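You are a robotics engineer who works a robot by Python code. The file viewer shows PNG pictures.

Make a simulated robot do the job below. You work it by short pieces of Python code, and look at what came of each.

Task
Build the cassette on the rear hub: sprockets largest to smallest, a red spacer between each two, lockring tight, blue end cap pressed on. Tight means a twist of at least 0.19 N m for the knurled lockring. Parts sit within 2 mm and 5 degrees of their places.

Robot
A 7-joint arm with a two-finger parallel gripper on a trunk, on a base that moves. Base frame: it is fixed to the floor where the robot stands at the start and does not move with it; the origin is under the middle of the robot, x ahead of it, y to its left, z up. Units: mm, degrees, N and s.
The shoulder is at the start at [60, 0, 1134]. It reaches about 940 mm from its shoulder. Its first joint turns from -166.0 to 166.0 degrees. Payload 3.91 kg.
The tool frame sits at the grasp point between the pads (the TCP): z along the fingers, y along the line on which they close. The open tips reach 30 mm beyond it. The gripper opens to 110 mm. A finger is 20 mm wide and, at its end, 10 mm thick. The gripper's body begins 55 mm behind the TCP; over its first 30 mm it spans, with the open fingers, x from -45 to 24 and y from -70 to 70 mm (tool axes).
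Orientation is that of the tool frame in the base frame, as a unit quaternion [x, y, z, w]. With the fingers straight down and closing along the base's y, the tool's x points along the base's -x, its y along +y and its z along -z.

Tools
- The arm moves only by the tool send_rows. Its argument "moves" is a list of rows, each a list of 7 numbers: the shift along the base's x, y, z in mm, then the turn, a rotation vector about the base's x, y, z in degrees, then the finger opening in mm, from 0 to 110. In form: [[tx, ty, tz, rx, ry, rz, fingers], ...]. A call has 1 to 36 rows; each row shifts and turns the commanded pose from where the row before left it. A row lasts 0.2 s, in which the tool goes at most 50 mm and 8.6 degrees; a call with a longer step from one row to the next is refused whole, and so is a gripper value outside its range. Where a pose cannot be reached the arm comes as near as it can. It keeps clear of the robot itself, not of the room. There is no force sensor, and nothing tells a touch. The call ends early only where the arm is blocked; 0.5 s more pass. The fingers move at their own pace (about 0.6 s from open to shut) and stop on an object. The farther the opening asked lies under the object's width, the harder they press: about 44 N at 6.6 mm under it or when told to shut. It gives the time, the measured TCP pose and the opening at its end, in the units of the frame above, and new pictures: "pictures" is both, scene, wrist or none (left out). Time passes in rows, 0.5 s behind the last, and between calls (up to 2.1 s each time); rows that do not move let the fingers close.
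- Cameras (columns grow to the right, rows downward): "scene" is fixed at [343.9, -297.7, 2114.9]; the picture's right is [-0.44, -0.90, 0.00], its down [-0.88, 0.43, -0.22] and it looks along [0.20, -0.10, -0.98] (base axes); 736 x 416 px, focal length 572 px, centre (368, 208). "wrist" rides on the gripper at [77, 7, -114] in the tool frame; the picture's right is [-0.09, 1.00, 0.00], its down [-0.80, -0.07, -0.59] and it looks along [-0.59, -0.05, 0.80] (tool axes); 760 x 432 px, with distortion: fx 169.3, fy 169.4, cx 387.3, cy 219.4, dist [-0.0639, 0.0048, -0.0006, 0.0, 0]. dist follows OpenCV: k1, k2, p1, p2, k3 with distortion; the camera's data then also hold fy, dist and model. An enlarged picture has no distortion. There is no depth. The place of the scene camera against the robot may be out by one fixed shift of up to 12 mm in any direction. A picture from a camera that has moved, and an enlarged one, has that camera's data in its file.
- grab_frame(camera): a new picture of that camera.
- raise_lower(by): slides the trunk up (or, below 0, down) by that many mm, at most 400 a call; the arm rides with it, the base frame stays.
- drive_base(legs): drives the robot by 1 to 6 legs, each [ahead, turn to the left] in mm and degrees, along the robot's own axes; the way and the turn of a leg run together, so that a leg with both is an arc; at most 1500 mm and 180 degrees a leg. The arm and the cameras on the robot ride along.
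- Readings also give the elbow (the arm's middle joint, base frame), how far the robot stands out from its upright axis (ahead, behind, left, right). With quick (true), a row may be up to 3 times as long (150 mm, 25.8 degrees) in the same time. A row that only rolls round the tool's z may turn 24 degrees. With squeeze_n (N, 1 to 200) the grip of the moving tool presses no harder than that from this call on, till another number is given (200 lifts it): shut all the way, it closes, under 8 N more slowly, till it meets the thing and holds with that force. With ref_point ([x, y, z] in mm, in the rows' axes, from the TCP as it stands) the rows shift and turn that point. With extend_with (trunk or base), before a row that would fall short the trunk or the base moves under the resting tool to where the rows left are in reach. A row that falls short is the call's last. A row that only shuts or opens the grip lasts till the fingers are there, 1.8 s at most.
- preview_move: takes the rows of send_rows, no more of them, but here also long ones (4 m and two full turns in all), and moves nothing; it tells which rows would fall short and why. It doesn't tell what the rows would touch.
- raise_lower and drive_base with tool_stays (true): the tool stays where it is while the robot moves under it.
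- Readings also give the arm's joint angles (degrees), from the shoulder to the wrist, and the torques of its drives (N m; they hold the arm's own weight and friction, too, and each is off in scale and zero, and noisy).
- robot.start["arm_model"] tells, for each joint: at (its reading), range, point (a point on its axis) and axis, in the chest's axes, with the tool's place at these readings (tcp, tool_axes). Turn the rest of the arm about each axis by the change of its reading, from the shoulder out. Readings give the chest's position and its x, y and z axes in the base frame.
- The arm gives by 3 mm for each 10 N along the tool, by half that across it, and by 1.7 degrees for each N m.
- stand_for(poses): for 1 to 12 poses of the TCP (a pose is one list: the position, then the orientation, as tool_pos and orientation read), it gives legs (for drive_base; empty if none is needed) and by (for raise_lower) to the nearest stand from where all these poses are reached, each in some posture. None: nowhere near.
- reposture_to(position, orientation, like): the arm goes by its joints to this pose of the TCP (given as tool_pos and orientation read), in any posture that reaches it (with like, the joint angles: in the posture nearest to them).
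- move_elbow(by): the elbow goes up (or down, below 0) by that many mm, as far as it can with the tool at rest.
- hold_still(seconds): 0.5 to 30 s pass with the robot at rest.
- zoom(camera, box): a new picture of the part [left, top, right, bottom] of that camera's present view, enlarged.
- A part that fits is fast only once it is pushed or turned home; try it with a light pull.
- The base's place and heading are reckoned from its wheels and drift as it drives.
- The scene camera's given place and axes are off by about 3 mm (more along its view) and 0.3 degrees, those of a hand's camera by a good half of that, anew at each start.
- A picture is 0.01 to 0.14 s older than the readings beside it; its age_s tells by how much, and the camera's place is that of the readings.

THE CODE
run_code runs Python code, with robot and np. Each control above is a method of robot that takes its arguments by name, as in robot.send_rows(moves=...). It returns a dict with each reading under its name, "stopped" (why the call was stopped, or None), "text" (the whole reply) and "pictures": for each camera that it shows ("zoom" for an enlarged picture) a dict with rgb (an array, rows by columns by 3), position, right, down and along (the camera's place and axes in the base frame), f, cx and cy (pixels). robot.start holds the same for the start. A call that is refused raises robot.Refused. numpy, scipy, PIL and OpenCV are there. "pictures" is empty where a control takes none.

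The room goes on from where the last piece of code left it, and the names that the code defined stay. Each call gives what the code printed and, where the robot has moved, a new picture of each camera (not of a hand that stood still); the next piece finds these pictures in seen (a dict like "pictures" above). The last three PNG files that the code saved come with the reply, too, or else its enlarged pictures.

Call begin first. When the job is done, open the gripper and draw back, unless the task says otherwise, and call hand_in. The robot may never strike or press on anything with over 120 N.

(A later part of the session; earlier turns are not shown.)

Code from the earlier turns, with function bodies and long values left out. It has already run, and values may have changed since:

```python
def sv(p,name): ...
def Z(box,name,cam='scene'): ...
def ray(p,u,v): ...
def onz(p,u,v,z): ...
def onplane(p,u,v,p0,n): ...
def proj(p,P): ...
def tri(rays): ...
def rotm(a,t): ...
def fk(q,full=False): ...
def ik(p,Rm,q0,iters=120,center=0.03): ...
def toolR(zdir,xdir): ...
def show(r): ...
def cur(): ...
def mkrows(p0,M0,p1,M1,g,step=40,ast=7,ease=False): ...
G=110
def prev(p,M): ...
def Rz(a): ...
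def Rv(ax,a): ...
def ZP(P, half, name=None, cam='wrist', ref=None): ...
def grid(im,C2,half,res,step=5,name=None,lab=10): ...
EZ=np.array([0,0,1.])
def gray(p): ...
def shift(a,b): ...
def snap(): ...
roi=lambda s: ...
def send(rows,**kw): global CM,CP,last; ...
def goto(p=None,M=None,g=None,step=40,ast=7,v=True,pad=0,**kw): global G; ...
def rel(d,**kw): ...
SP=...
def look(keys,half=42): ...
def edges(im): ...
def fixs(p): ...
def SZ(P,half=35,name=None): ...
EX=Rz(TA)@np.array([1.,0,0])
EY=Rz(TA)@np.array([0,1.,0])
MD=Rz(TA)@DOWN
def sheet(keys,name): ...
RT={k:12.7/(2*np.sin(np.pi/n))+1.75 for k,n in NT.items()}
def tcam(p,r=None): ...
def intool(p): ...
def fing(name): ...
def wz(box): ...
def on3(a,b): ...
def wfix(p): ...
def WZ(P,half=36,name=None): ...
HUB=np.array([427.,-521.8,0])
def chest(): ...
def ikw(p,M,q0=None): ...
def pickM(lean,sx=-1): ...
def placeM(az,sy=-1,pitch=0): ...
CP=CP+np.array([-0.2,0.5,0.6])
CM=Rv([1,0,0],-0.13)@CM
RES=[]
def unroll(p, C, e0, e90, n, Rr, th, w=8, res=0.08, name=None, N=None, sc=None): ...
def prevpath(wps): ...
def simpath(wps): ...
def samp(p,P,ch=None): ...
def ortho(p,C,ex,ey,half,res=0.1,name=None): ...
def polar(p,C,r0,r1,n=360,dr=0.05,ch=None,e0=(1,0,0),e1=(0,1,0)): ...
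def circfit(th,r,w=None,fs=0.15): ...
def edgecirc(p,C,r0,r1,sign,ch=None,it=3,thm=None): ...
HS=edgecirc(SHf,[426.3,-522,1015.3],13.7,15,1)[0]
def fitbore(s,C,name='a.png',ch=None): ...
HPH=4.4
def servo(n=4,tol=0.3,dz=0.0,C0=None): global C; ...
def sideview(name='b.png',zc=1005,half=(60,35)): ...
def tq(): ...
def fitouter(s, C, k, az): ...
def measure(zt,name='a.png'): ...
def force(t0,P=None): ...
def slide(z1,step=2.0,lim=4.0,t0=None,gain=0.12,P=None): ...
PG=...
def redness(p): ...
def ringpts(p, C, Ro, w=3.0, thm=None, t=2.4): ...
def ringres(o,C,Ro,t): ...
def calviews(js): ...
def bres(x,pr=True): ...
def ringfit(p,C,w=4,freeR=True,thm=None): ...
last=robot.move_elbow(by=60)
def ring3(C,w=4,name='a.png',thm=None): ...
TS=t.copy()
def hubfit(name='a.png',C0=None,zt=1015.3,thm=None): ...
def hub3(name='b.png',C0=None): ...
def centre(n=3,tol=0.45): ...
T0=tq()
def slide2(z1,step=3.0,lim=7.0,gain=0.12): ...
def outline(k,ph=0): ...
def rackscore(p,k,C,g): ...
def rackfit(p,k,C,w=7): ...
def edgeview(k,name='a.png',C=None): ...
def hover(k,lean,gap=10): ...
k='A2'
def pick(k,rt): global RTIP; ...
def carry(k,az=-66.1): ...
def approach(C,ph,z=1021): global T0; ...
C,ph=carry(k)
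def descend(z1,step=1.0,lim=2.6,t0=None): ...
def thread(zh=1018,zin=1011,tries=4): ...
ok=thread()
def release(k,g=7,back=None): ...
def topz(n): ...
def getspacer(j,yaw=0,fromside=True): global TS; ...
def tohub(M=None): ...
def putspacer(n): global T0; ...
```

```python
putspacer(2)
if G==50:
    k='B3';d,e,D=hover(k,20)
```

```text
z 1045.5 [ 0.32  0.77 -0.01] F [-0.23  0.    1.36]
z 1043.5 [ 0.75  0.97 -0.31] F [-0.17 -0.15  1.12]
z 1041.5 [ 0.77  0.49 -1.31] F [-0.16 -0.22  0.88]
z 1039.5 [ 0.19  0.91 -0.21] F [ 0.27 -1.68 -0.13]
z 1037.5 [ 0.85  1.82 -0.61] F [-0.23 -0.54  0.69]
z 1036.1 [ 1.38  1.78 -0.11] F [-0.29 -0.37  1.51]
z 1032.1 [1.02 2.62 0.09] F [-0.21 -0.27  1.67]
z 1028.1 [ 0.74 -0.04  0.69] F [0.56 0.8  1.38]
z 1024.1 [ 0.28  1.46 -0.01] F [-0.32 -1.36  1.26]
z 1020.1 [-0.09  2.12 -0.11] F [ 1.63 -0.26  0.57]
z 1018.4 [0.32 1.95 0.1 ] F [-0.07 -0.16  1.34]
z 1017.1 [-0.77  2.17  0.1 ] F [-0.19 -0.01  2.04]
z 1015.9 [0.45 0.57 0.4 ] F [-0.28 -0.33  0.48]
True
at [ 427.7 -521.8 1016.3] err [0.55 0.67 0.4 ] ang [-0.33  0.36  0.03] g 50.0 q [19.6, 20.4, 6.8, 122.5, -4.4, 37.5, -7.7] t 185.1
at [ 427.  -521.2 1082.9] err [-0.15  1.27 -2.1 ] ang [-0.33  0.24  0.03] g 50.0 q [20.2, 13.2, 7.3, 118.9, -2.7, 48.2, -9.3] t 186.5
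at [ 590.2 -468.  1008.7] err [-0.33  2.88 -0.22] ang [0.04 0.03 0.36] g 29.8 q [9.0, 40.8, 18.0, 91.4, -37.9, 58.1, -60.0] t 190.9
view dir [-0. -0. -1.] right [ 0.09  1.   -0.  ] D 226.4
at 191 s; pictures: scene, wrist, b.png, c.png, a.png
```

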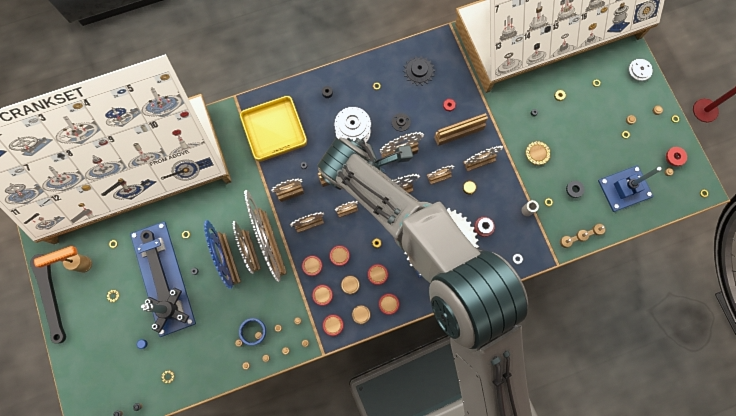

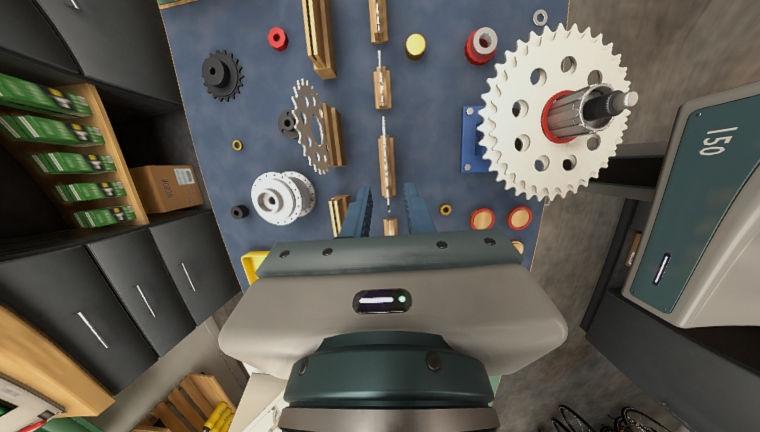

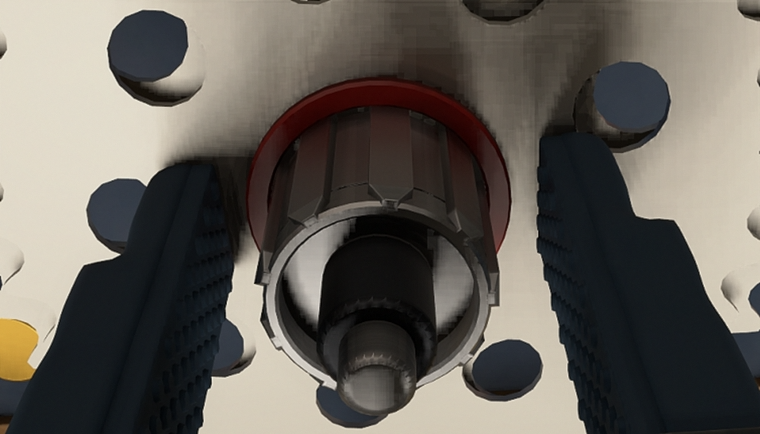

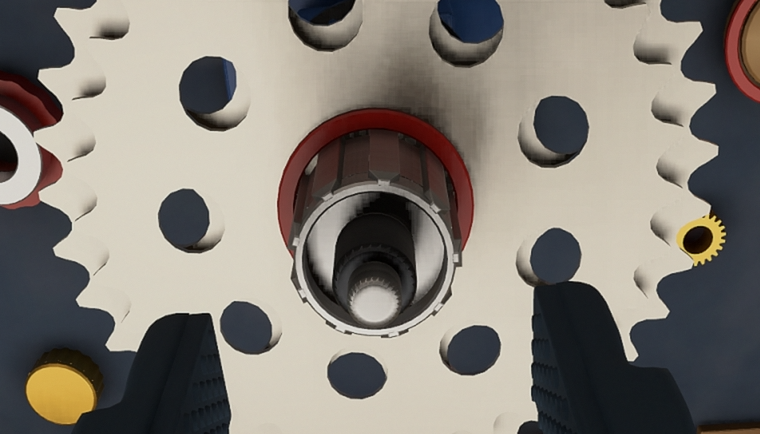

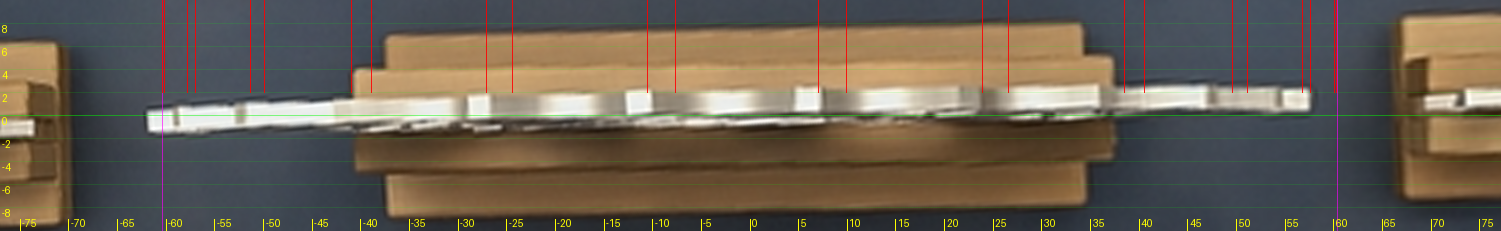

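```python
SP[k]=SP[k]+1.1*EX-2.0*EY-0.5*EZ
pick(k,40.5);C,ph=carry(k)
assert np.linalg.norm(C[:2]-HS[:2])<5 and abs(ph-HPH)<4
approach(C,ph)
ok=thread();print(ok)
if ok:print(slide(1001.5,2))
sideview(zc=1000);
```

```text
at [ 590.8 -481.3  981.7] err [ 0.24  1.2  -0.45] ang [0.04 0.   0.2 ] g 29.8 q [9.5, 43.1, 16.8, 92.1, -39.2, 55.1, -59.3] t 191.9
at [ 591.2 -481.1  981.7] err [ 0.64  1.4  -0.45] ang [ 0.16 -0.36  0.01] g 1.0 q [9.4, 43.1, 16.7, 92.1, -39.2, 55.0, -58.9] t 193.5
at [ 589.9 -481.6 1129.6] err [-0.66  0.9   0.64] ang [ 0.2 -0.   0.2] g 1.0 q [11.7, 32.2, 20.2, 84.9, -32.3, 70.7, -69.6] t 196.5
at [ 398.5 -455.1 1049.1] err [ 0.06  2.25 -0.9 ] ang [-0.14 -0.11 -0.15] g 1.0 q [-18.2, 41.0, 11.1, 140.1, -90.1, 97.5, 90.5] t 203.2
bore [ 427.89 -522.06 1050.5 ] d [ 1.76 -0.05] groove phase 4.37 r 16.03 17.44 duty 0.20 res 0.045 n 325
at [ 397.7 -453.7 1019.1] err [ 1.02  3.6  -1.9 ] ang [-0.22 -0.13 -0.33] g 1.0 q [-17.9, 46.5, 11.4, 138.7, -90.3, 98.5, 94.5] t 204.3
bore [ 426.94 -521.82 1021.5 ] d [0.81 0.2 ] groove phase 4.26 r 15.97 17.44 duty 0.23 res 0.073 n 360
bore [ 426.5  -522.38 1018.3 ] d [ 0.37 -0.36] groove phase 4.39 r 16.00 17.45 duty 0.23 res 0.049 n 330
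bore [ 425.84 -521.7  1018.3 ] d [-0.28  0.32] groove phase 4.16 r 16.06 17.44 duty 0.22 res 0.039 n 360
bore [ 425.7  -521.53 1018.3 ] d [-0.43  0.49] groove phase 4.38 r 16.06 17.44 duty 0.19 res 0.036 n 360
bore [ 425.71 -521.54 1018.3 ] d [-0.42  0.47] groove phase 4.49 r 16.06 17.44 duty 0.17 res 0.036 n 360
bore [ 426.23 -521.59 1018.3 ] d [0.11 0.42] groove phase 4.32 r 16.06 17.44 duty 0.20 res 0.036 n 354
z 1016.5 [0.93 1.5  0.6 ] F [-0.85  1.01  0.69]
z 1015.0 [0.33 1.5  1.6 ] F [-0.16  0.48  5.47]
bore [ 426.49 -522.79 1017.2 ] d [ 0.36 -0.77] groove phase 4.16 r 16.02 17.46 duty 0.26 res 0.060 n 334
bore [ 426.82 -522.55 1018.3 ] d [ 0.7  -0.54] groove phase 4.23 r 15.98 17.45 duty 0.24 res 0.063 n 333
bore [ 425.95 -522.19 1018.3 ] d [-0.18 -0.17] groove phase 4.25 r 16.04 17.45 duty 0.25 res 0.043 n 317
z 1016.5 [-0.35  2.28  0.9 ] F [-0.44  0.73 -0.05]
z 1015.0 [-0.55  2.68  0.  ] F [-0.71  3.74  0.77]
z 1013.5 [ 0.85  2.68 -0.4 ] F [-0.12  3.16  0.64]
z 1012.0 [0.75 1.38 0.3 ] F [0.82 3.38 0.78]
z 1011.0 [ 0.35  1.88 -0.7 ] F [0.13 1.72 0.3 ]
True
z 1009.0 [0.53 2.38 0.2 ] F [-0.34  1.59  0.26]
z 1007.0 [ 0.68  3.68 -0.3 ] F [-1.07  1.49 -0.15]
z 1005.0 [1.3  1.21 1.5 ] F [-0.93  0.89 -0.07]
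z 1003.0 [ 1.62  1.7  -0.4 ] F [-0.9   0.53 -0.08]
z 1001.5 [-0.28  2.34  0.2 ] F [ 0.12 -0.23  0.36]
True
at 214 s; pictures: scene, wrist, c.png, a.png, b.png
```

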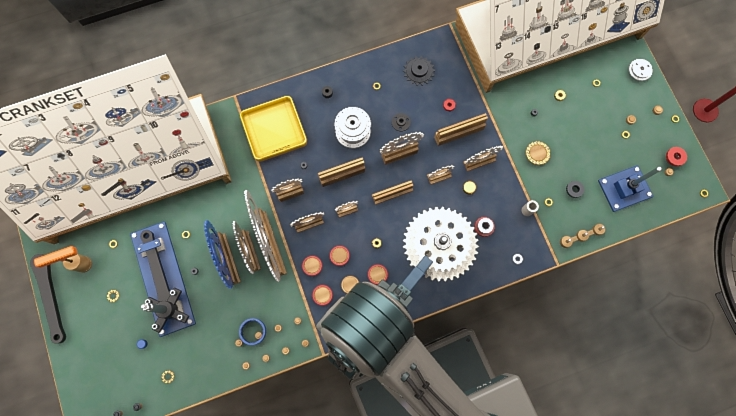

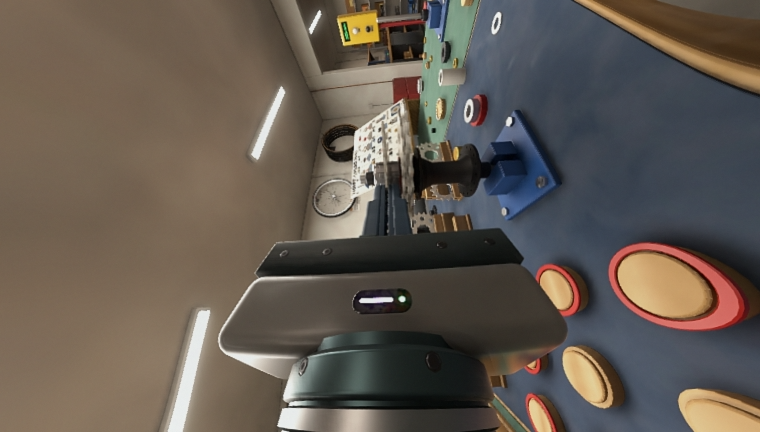

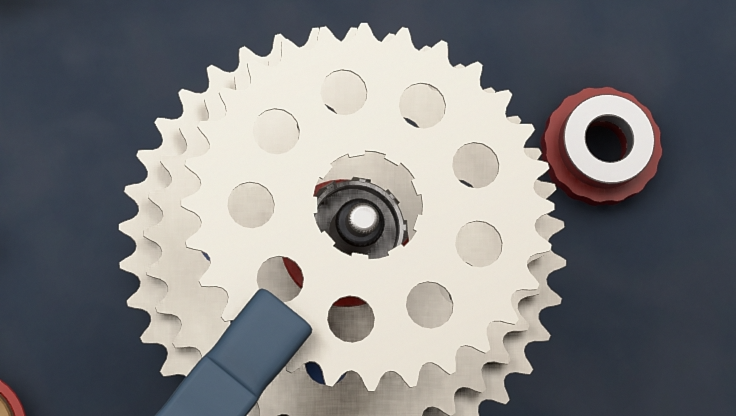

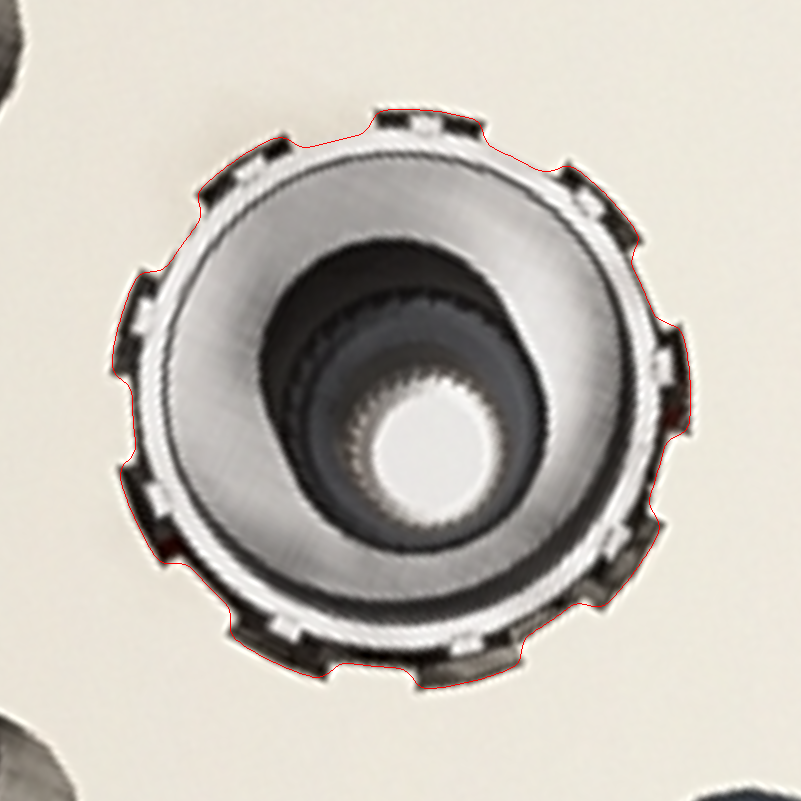

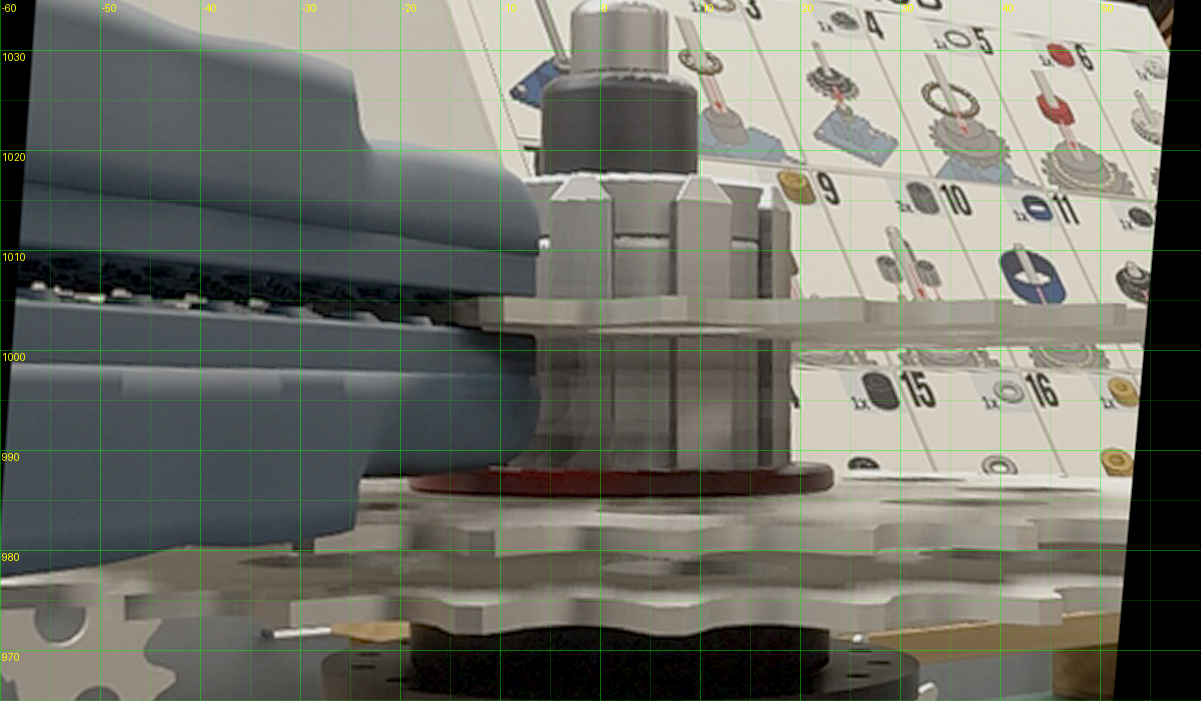

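```python
def resync(n=15):
    global CP
    b=np.median(np.array(RES[-n:])[:,:3],0);CP=CP+b;RES.clear();print('resync',b)
release(k);resync()
```

```text
at [ 396.2 -455.3 1001.2] err [-0.08  1.74 -0.3 ] ang [-0.03  0.16 -0.23] g 6.6 q [-18.4, 50.2, 10.7, 137.6, -90.5, 98.5, 97.1] t 215.0
at [ 388.8 -432.  1000.8] err [ 2.23  3.13 -0.7 ] ang [-0.06 -0.1  -0.14] g 6.6 q [-21.9, 50.1, 11.6, 137.4, -86.3, 98.7, 97.4] t 216.8
[-0.78  1.54  0.84]
resync [ 0.53  2.18 -0.3 ]
at 217 s; pictures: scene, wrist, a.png, b.png
```

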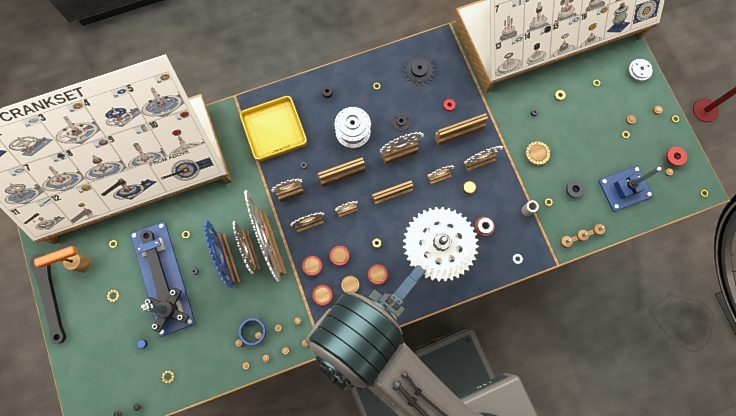

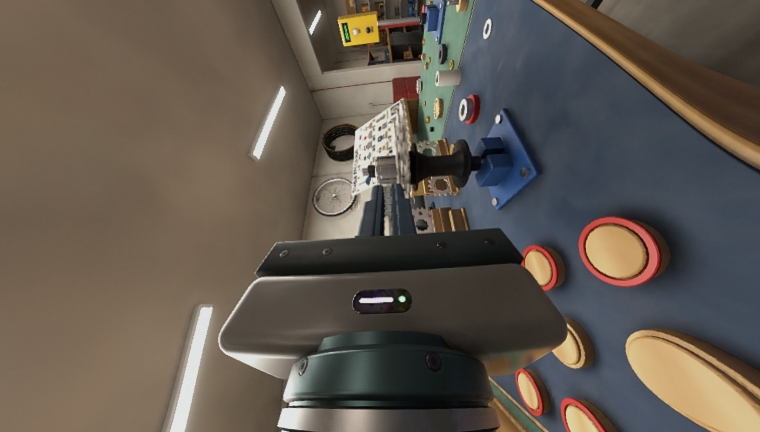

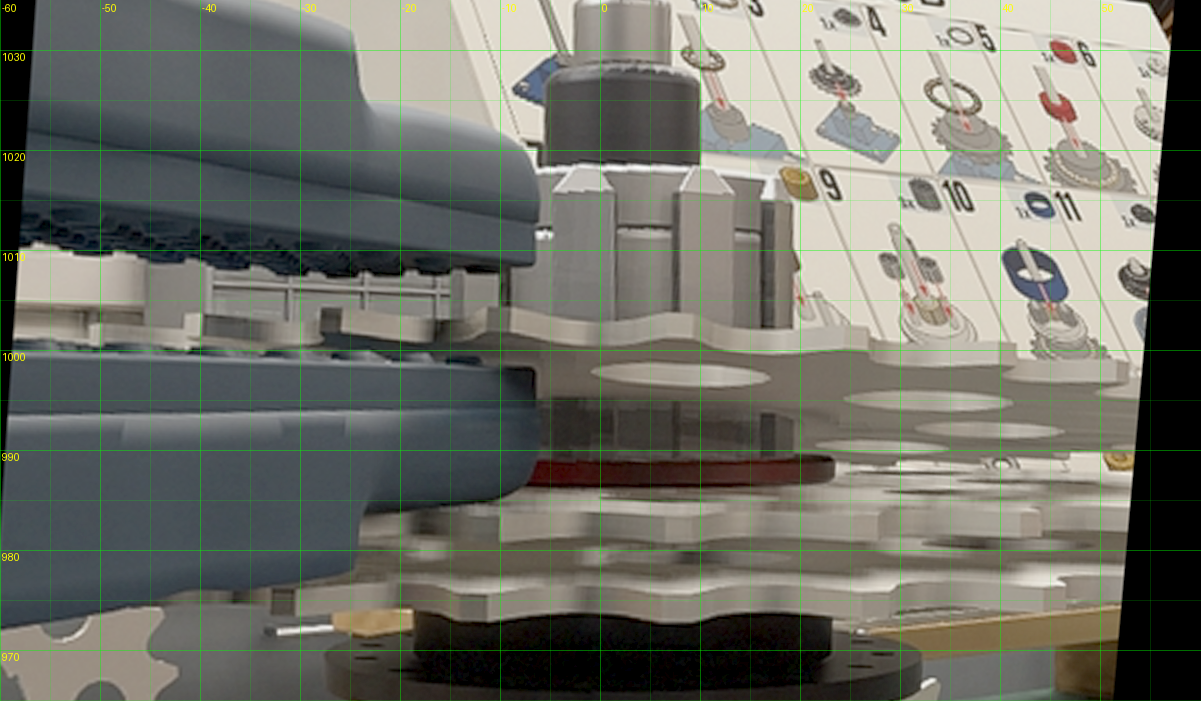

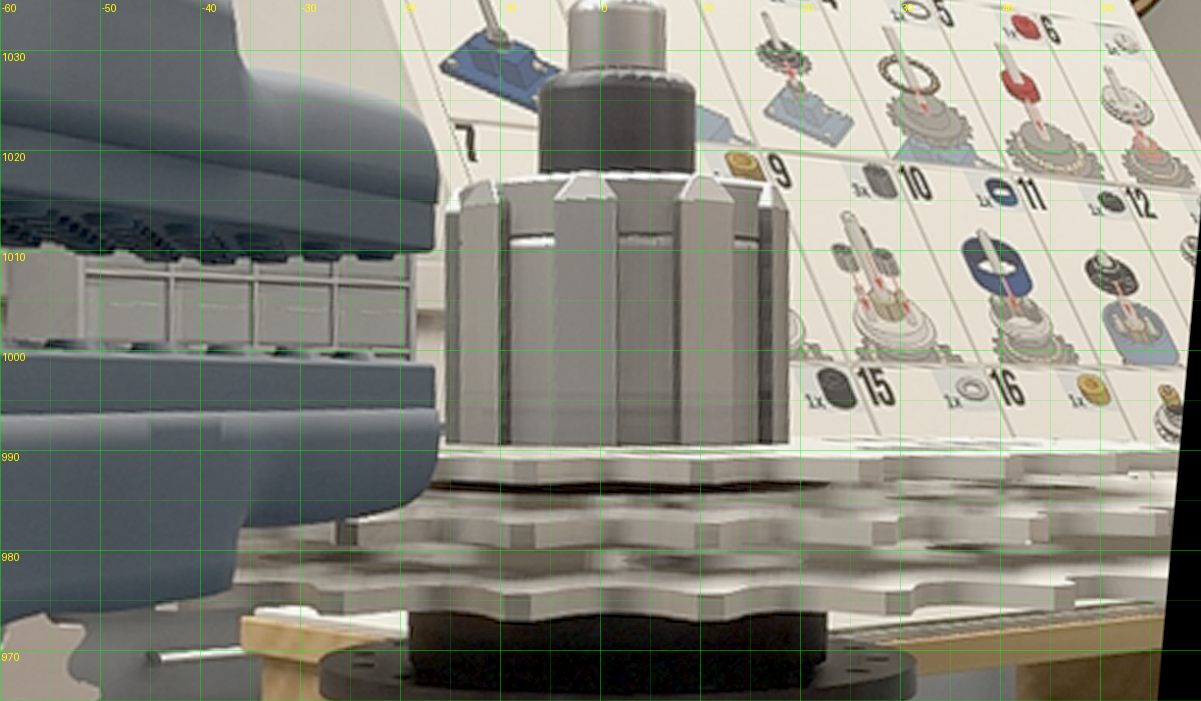

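```python
getspacer(2);P=tohub()
assert np.linalg.norm((P-(CP+CM@TS))[:2])<1.3
putspacer(3)
if G==50:
    k='A3';d,e,D=hover(k,20)
```

```text
at [ 513.  -333.2  904.3] err [-1.86  0.61 -0.7 ] ang [-0.45  0.25  0.14] g 52.7 q [8.7, 44.3, 26.0, 109.4, -33.4, 34.5, 41.2] t 223.1
ring [ 515.02 -334.8   860.3 ] R 21.48 (z by size 860.1) n 174 res 0.042
 in tool [-0.32 -0.98 44.85] world [ 515.09 -334.81  860.15]
ring [ 514.08 -334.42  860.15] R 21.43 (z by size 859.7) n 151 res 0.038
 in tool [ 0.79  0.28 27.46] world [ 514.33 -334.46  859.68]
ring [ 513.15 -334.09  859.68] R 21.40 (z by size 859.0) n 155 res 0.039
 in tool [ 1.02  0.29 26.78] world [ 513.49 -334.15  859.03]
ring [ 513.74 -334.45  859.03] R 21.56 (z by size 859.4) n 155 res 0.036
 in tool [ 0.14 -0.19 25.6 ] world [ 513.53 -334.41  859.43]
at [ 513.9 -333.5  885.5] err [0.21 0.73 0.47] ang [-0.45  0.25  0.14] g 41.9 q [7.5, 46.4, 24.2, 109.1, -34.6, 32.3, 42.1] t 226.8
ring [ 514.02 -334.47  884.43] R 21.49 (z by size 884.4) n 158 res 0.048
 in tool [-0.38 -0.21 25.66] world [ 514.05 -334.47  884.37]
hub coarse [ 429.6 -522.2] in [ 429.76 -522.17] 14.22 0.024 out [ 429.73 -522.16] 15.45 0.052
 hub rel. held part [  2.72  -0.49 -39.78]
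at [ 430.6 -521.2 1046.9] err [0.88 0.79 0.54] ang [-0.33  0.24  0.14] g 41.9 q [42.4, 20.2, 33.6, 120.6, -16.7, 43.8, 3.8] t 233.0
hub coarse [ 426.8 -522.2] in [ 427.29 -522.16] 14.25 0.035 out [ 427.25 -522.15] 15.49 0.059
 hub rel. held part [-2.66  0.05 -5.66]
hub coarse [ 427.8 -521.2] in [ 428.02 -521.07] 14.28 0.031 out [ 428.04 -521.09] 15.47 0.076
 hub rel. held part [-0.07  1.13 -5.38]
hub coarse [ 427.2 -521.2] in [ 427.39 -521.18] 14.3 0.005 out [ 427.53 -521.18] 15.45 0.108
 hub rel. held part [-0.75  0.19 -5.18]
z 1044.4 [1.39 1.36 1.04] F [-0.49  0.52  1.89]
z 1042.4 [-0.45 -0.8  -0.56] F [-0.54  0.28  1.67]
z 1040.4 [-0.08  0.37 -1.46] F [-0.41  0.15  1.6 ]
z 1038.4 [-0.03 -0.45 -1.46] F [-0.35  0.38  1.48]
z 1036.4 [ 0.41 -0.4  -0.16] F [-0.23  0.01  0.73]
z 1035.0 [-0.96 -0.3  -0.16] F [ 2.31 -0.9  -0.11]
z 1031.0 [ 1.26  0.01 -0.06] F [-0.39 -1.72  1.34]
z 1027.0 [ 0.01 -0.48  0.44] F [-1.86 -3.12  2.58]
z 1023.0 [ 1.03 -0.01  0.94] F [-0.91 -0.99  1.13]
z 1022.8 [ 1.24  0.91 -0.7 ] F [-0.52 -1.12  0.45]
z 1021.5 [ 1.   -0.46 -0.1 ] F [ 0.41 -0.9   1.08]
z 1020.3 [0.45 0.35 0.3 ] F [ 0.54 -0.87 -0.47]
True
at [ 427.2 -521.4 1020.7] err [0.45 0.45 0.4 ] ang [-0.32  0.47  0.26] g 49.9 q [42.3, 23.0, 33.6, 122.4, -20.2, 40.2, 6.8] t 241.4
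at [ 426.6 -521.6 1084.5] err [-0.15  0.25 -0.5 ] ang [-0.32  0.47  0.26] g 50.1 q [45.8, 15.8, 36.8, 118.9, -13.0, 49.3, 0.4] t 242.8
at [ 663.7 -530.6 1015.3] err [-1.71 -0.79 -0.12] ang [ 0.03 -0.16  0.23] g 30.2 q [22.6, 55.5, 38.7, 70.5, -54.3, 73.3, -63.0] t 247.4
view dir [ 0.    0.01 -1.  ] right [0.09 1.   0.01] D 218.9
at 247 s; pictures: scene, wrist, b.png, c.png, a.png
```

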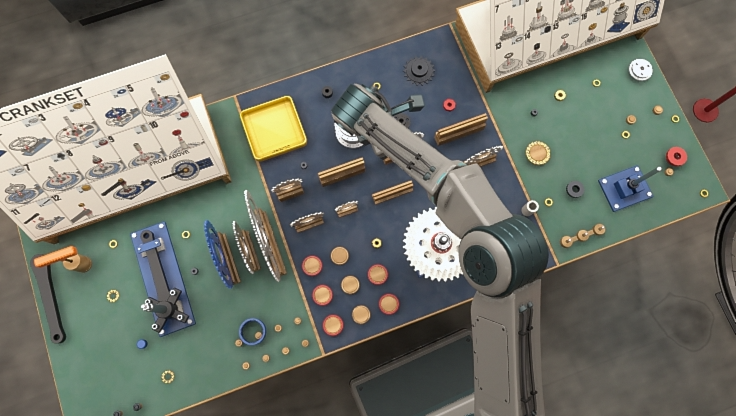

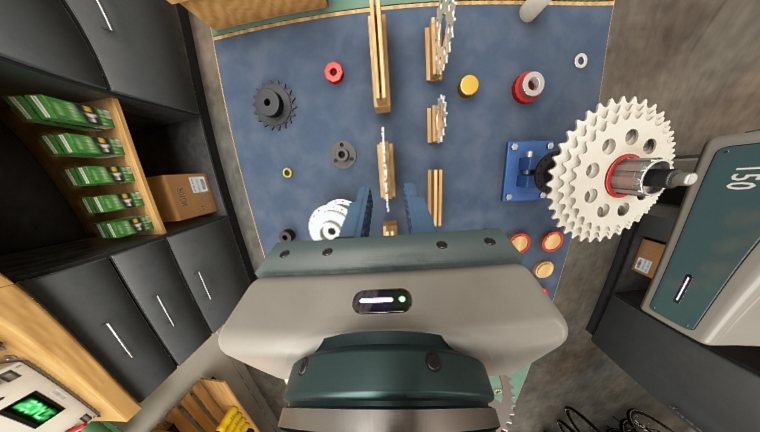

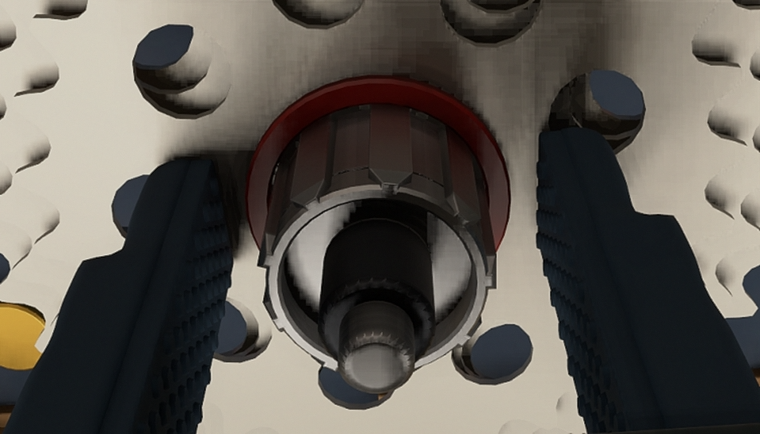

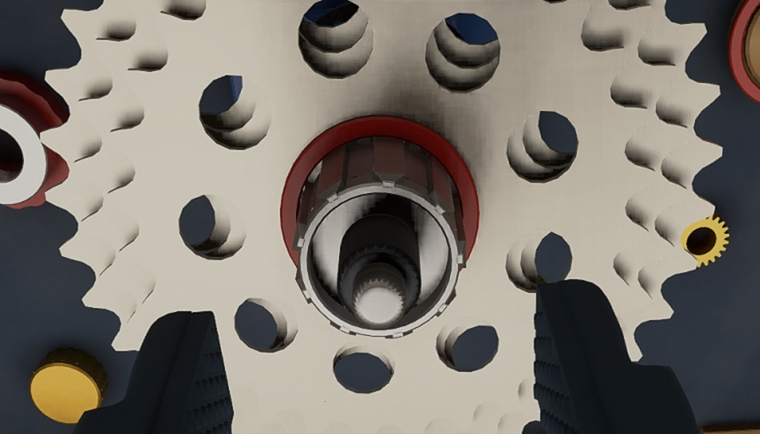

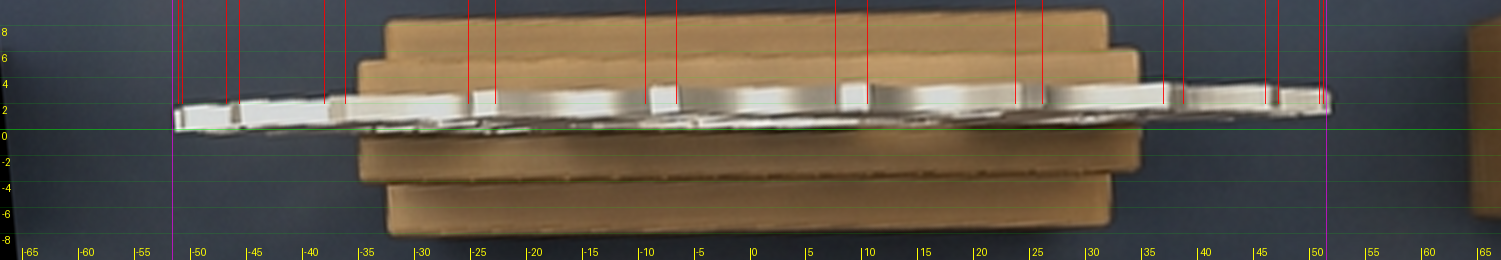

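```python
SP[k]=SP[k]+2.1*EX+0.3*EY+1.0*EZ
pick(k,34.4);C,ph=carry(k)
assert np.linalg.norm(C[:2]-HS[:2])<5 and abs(ph-HPH)<4
approach(C,ph)
ok=thread();print(ok)
if ok:print(slide(1005.5,2))
sideview(zc=1005);
```

```text
at [ 664.8 -538.6  992.3] err [-1.9  -0.04  0.32] ang [ 0.03 -0.16  0.23] g 30.2 q [22.8, 57.4, 37.6, 70.5, -55.1, 71.2, -62.8] t 248.7
at [ 665.6 -539.2  992.9] err [-1.1  -0.64  0.92] ang [-0.07 -0.27 -0.  ] g 1.2 q [22.7, 57.4, 37.5, 70.5, -55.1, 71.1, -62.6] t 250.2
at [ 666.2 -537.7 1115.3] err [-0.5   0.86  0.5 ] ang [ 0.11 -0.05  0.37] g 1.2 q [22.6, 50.2, 40.5, 62.8, -50.2, 83.0, -70.8] t 253.0
at [ 399.  -462.6 1049.1] err [-1.91  0.32 -0.9 ] ang [-0.24 -0.05 -0.41] g 1.2 q [-14.1, 41.4, 14.4, 140.5, -91.6, 99.7, 90.6] t 260.3
bore [ 424.51 -522.74 1050.5 ] d [-1.62 -0.73] groove phase 4.46 r 16.03 17.41 duty 0.18 res 0.044 n 344
at [ 400.7 -462.2 1021.4] err [-1.83 -0.01  0.4 ] ang [-0.24 -0.05 -0.41] g 1.2 q [-14.7, 46.9, 13.3, 138.6, -92.1, 100.0, 94.1] t 261.4
bore [ 426.89 -522.07 1021.5 ] d [ 0.76 -0.05] groove phase 4.44 r 15.97 17.43 duty 0.21 res 0.074 n 346
bore [ 427.1  -521.68 1018.3 ] d [0.97 0.34] groove phase 4.55 r 16.01 17.44 duty 0.19 res 0.043 n 342
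bore [ 426.77 -521.75 1018.3 ] d [0.65 0.27] groove phase 4.56 r 16.04 17.43 duty 0.20 res 0.033 n 307
bore [ 426.47 -522.35 1018.3 ] d [ 0.34 -0.34] groove phase 4.60 r 15.99 17.43 duty 0.20 res 0.044 n 323
bore [ 426.49 -522.32 1018.3 ] d [ 0.36 -0.31] groove phase 4.61 r 15.99 17.43 duty 0.20 res 0.048 n 320
bore [ 425.97 -522.03 1018.3 ] d [-0.15 -0.02] groove phase 4.51 r 16.05 17.44 duty 0.18 res 0.037 n 324
z 1016.5 [-1.04  0.57 -0.8 ] F [-0.15  2.64  0.78]
z 1015.0 [-1.24  0.77 -0.4 ] F [ 2.08 -0.66  0.58]
z 1013.5 [-0.64  1.17 -0.3 ] F [1.26 0.51 0.76]
z 1012.0 [-0.84 -0.53 -1.6 ] F [0.75 3.08 0.53]
z 1011.0 [-0.44  0.47 -1.6 ] F [-0.59  1.93  0.18]
True
z 1009.0 [-1.67  0.54 -0.9 ] F [1.03 0.63 0.37]
z 1007.0 [-1.59  0.26 -0.2 ] F [1.48 0.38 0.86]
z 1005.5 [-1.07 -0.09 -0.5 ] F [0.13 1.52 0.54]
True
at 268 s; pictures: scene, wrist, c.png, a.png, b.png
```

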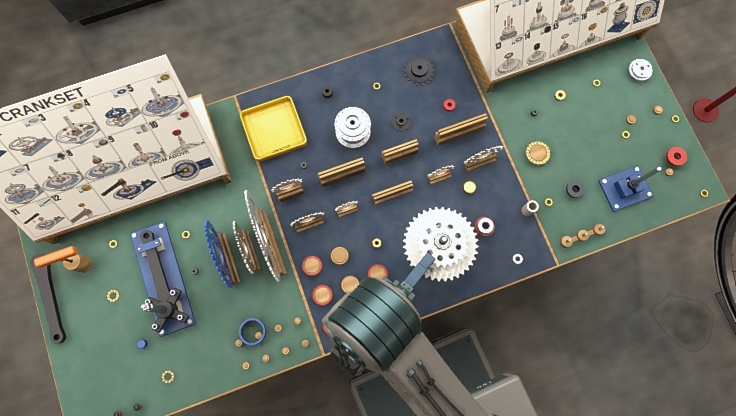

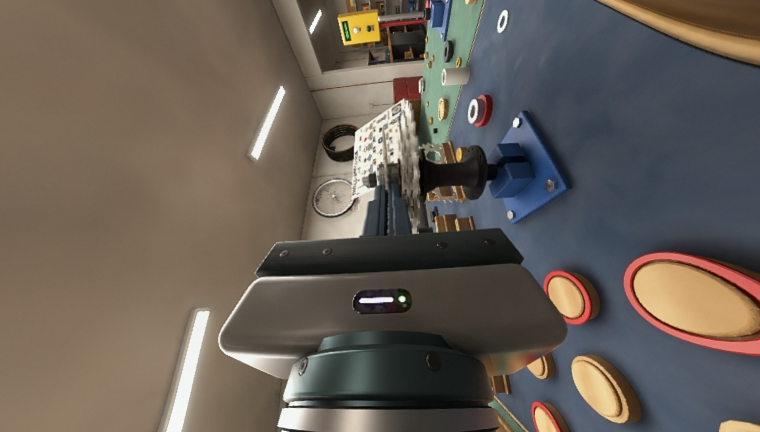

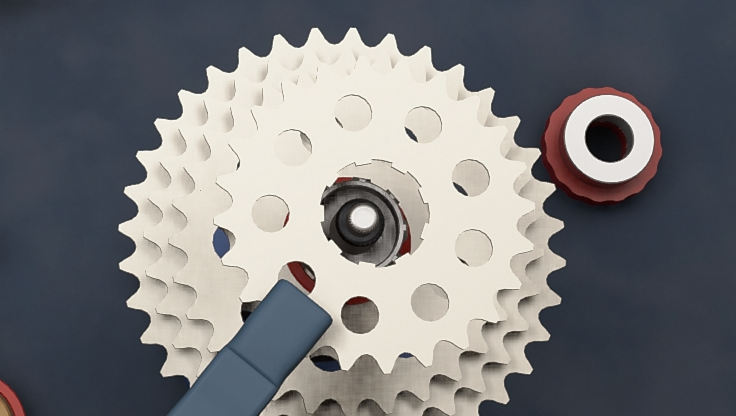

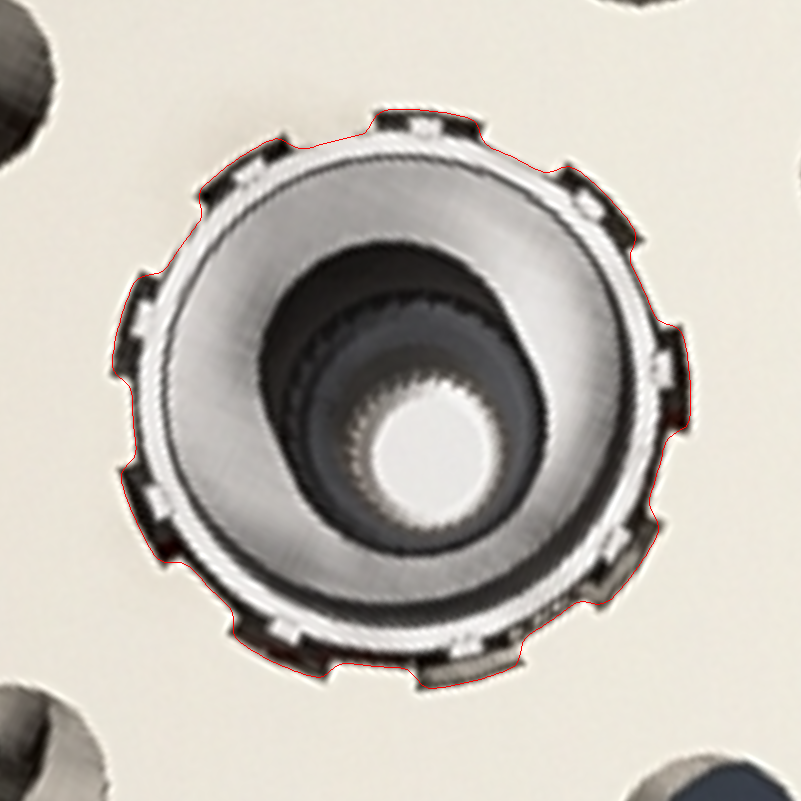

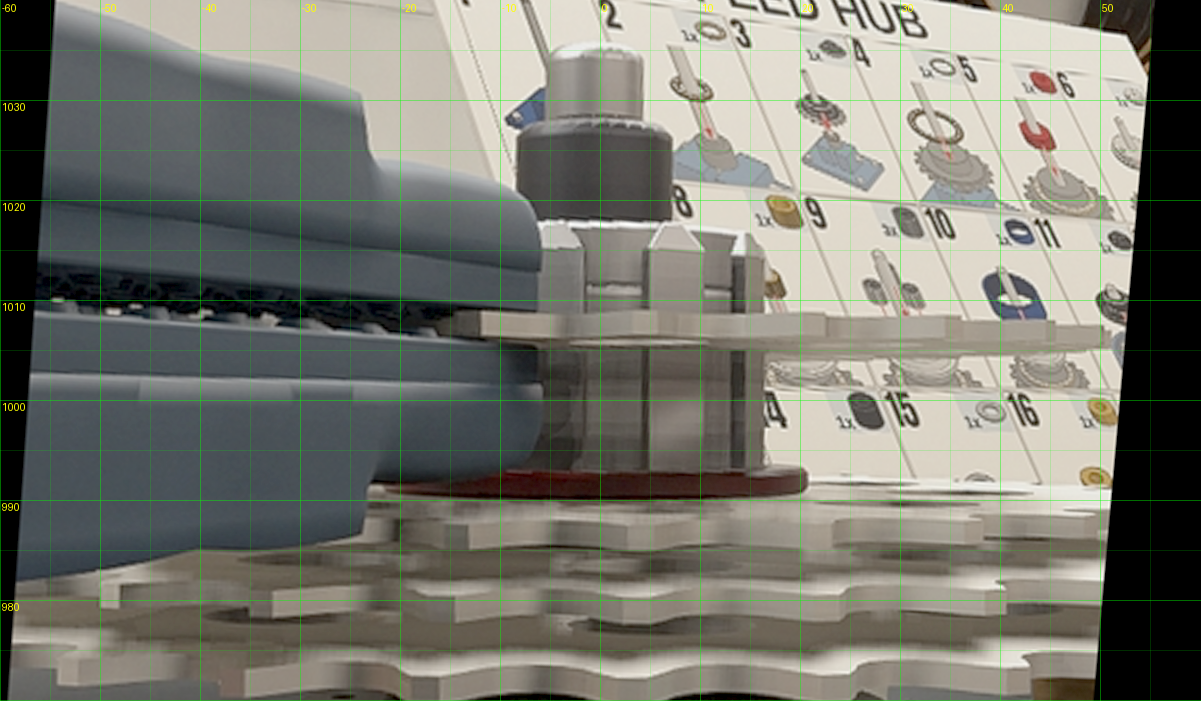

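```python
release(k);resync()
```

```text
at [ 400.2 -460.9 1005.3] err [-1.17  0.91 -0.2 ] ang [-0.19  0.13 -0.23] g 6.1 q [-16.3, 49.6, 11.7, 137.8, -91.8, 99.3, 96.2] t 269.2
at [ 391.9 -441.5 1005.3] err [-0.56  0.2  -0.2 ] ang [-0.25  0.03 -0.33] g 6.1 q [-20.0, 49.8, 12.0, 137.5, -87.8, 99.1, 96.7] t 271.0
[-0.8   1.82  0.8 ]
resync [-0.84  0.57 -0.8 ]
at 271 s; pictures: scene, wrist, a.png, b.png
```

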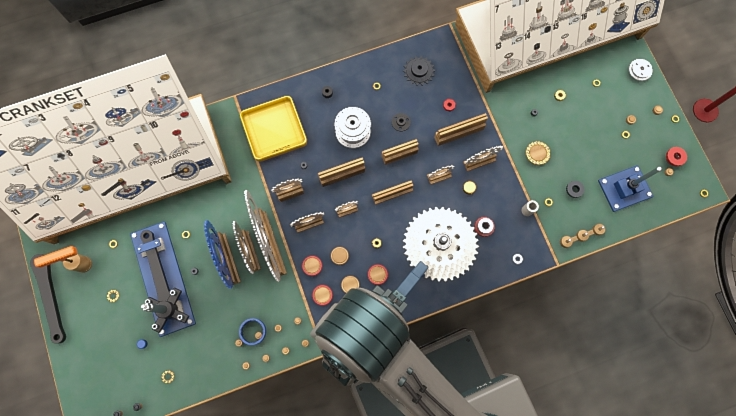

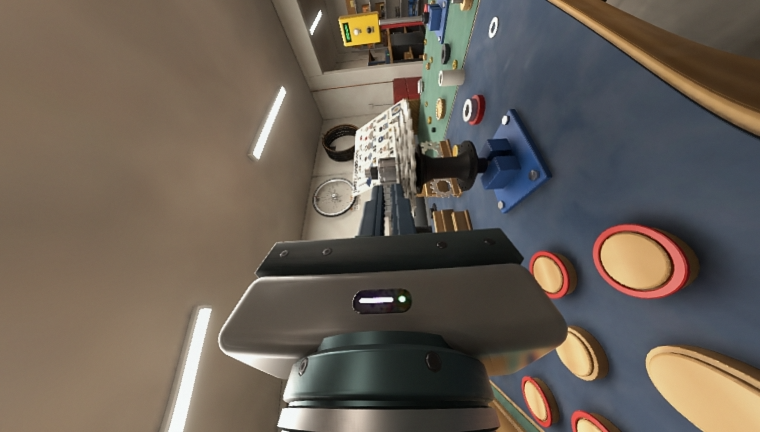

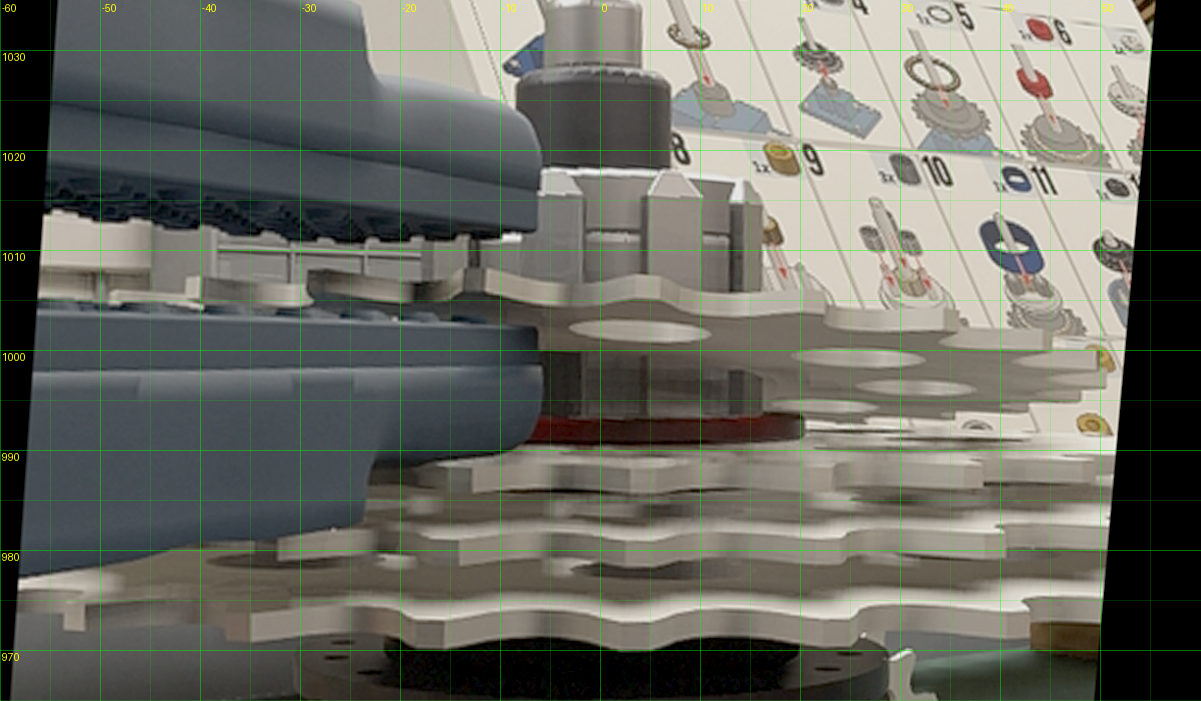

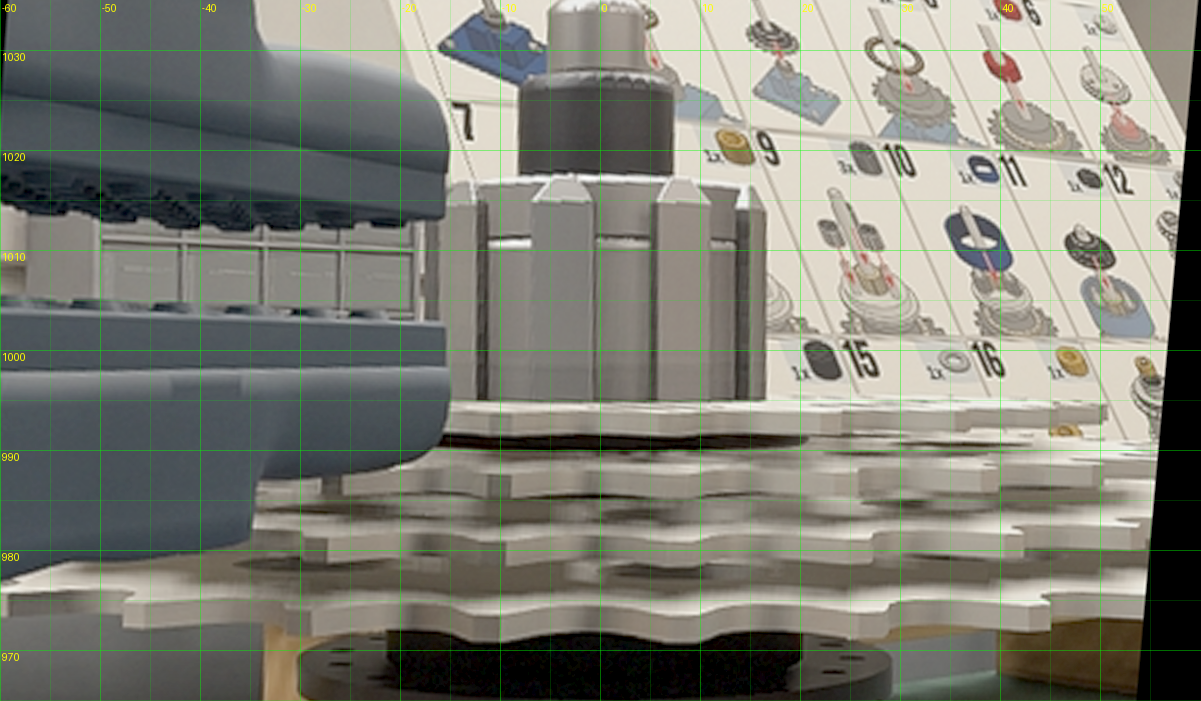

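```python
def topz(n):return 981.2+4.32*(n-1)
getspacer(6);P=tohub()
assert np.linalg.norm((P-(CP+CM@TS))[:2])<1.3
putspacer(4)
if G==50:
    k='B5';d,e,D=hover(k,20)
```

```text
at [ 385.4 -255.3  904.3] err [-0.98  0.47 -0.7 ] ang [-0.33  0.36  0.26] g 52.8 q [-7.4, 34.9, 21.5, 129.5, -35.4, 21.7, 60.8] t 277.8
ring [ 386.89 -256.02  860.3 ] R 21.42 (z by size 859.7) n 171 res 0.048
 in tool [-0.8  -0.22 45.26] world [ 387.15 -256.07  859.74]
ring [ 387.59 -256.3   859.74] R 21.41 (z by size 859.2) n 146 res 0.038
 in tool [-0.76 -0.22 27.57] world [ 387.89 -256.36  859.17]
ring [ 387.37 -256.21  859.17] R 21.53 (z by size 859.4) n 140 res 0.038
 in tool [ 0.49  0.06 25.95] world [ 387.26 -256.19  859.37]
at [ 386.5 -255.1  886.3] err [-1.25  1.2   0.98] ang [-0.56  0.37  0.26] g 41.8 q [-9.9, 37.6, 18.4, 129.0, -37.2, 19.0, 62.4] t 281.0
ring [ 387.41 -256.57  884.37] R 21.49 (z by size 884.3) n 123 res 0.070
 in tool [ 0.26 -0.3  26.05] world [ 387.46 -256.58  884.28]
hub coarse [ 430.  -523.6] in [ 430.19 -523.39] 14.36 0.036 out [ 430.19 -523.41] 15.58 0.028
 hub rel. held part [  3.03  -1.53 -37.64]
at [ 429.3 -522.  1047.1] err [-0.73  1.03  0.35] ang [-0.56  0.37  0.26] g 41.8 q [38.1, 19.1, 28.5, 120.7, -13.9, 43.6, 1.1] t 287.3
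hub coarse [ 427.4 -522.6] in [ 427.75 -522.71] 14.14 0.04 out [ 427.78 -522.69] 15.33 0.079
 hub rel. held part [-1.27  0.47 -6.84]
hub coarse [ 428.2 -522. ] in [ 428.39 -522.17] 14.16 0.014 out [ 428.37 -522.16] 15.34 0.061
 hub rel. held part [ 0.21  0.68 -6.62]
hub coarse [ 428.  -522.4] in [ 428.15 -522.57] 14.17 0.019 out [ 428.19 -522.52] 15.3 0.101
 hub rel. held part [-0.2  -0.23 -6.57]
z 1044.7 [-0.64  1.17  0.45] F [-0.47 -0.45  1.37]
z 1042.7 [-1.08  0.53  0.15] F [-0.27  0.29  1.  ]
z 1040.7 [-1.15  0.09  0.35] F [0.06 0.05 0.07]
z 1038.7 [-0.86  0.18  1.05] F [-0.16  0.58  1.54]
z 1036.7 [-0.64  0.01  0.15] F [-0.18  0.29  1.1 ]
z 1035.3 [-2.32  0.98  0.45] F [-0.38  0.37  0.87]
z 1031.3 [-3.17 -0.47  1.45] F [ 1.51 -0.46  0.75]
z 1027.3 [-1.15  0.49 -1.25] F [ 0.47 -0.45  0.41]
z 1027.0 [-1.21  0.54 -0.66] F [-0.33  0.28  1.95]
z 1025.7 [-1.27  0.71  1.34] F [-0.22  0.42  0.6 ]
z 1024.5 [-1.34 -0.34  0.64] F [-0.08 -0.09  0.08]
True
at [ 427.9 -522.3 1025.1] err [-1.34 -0.24  0.64] ang [-0.44  0.48  0.14] g 49.7 q [36.8, 21.4, 27.1, 121.9, -15.8, 40.2, 2.8] t 295.1
at [ 428.  -520.9 1085.4] err [-1.24  1.16  0.4 ] ang [-0.44  0.48  0.14] g 49.7 q [39.2, 14.9, 29.2, 118.4, -10.2, 49.3, -2.1] t 296.5
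at [ 567.7 -688.9  983.9] err [-2.57  0.37  1.98] ang [-0.23 -0.04  0.37] g 30.1 q [39.2, 48.5, 31.5, 87.3, -53.9, 56.4, -72.0] t 301.6
view dir [ 0.    0.02 -1.  ] right [0.09 1.   0.02] D 213.2
at 302 s; pictures: scene, wrist, b.png, c.png, a.png
```

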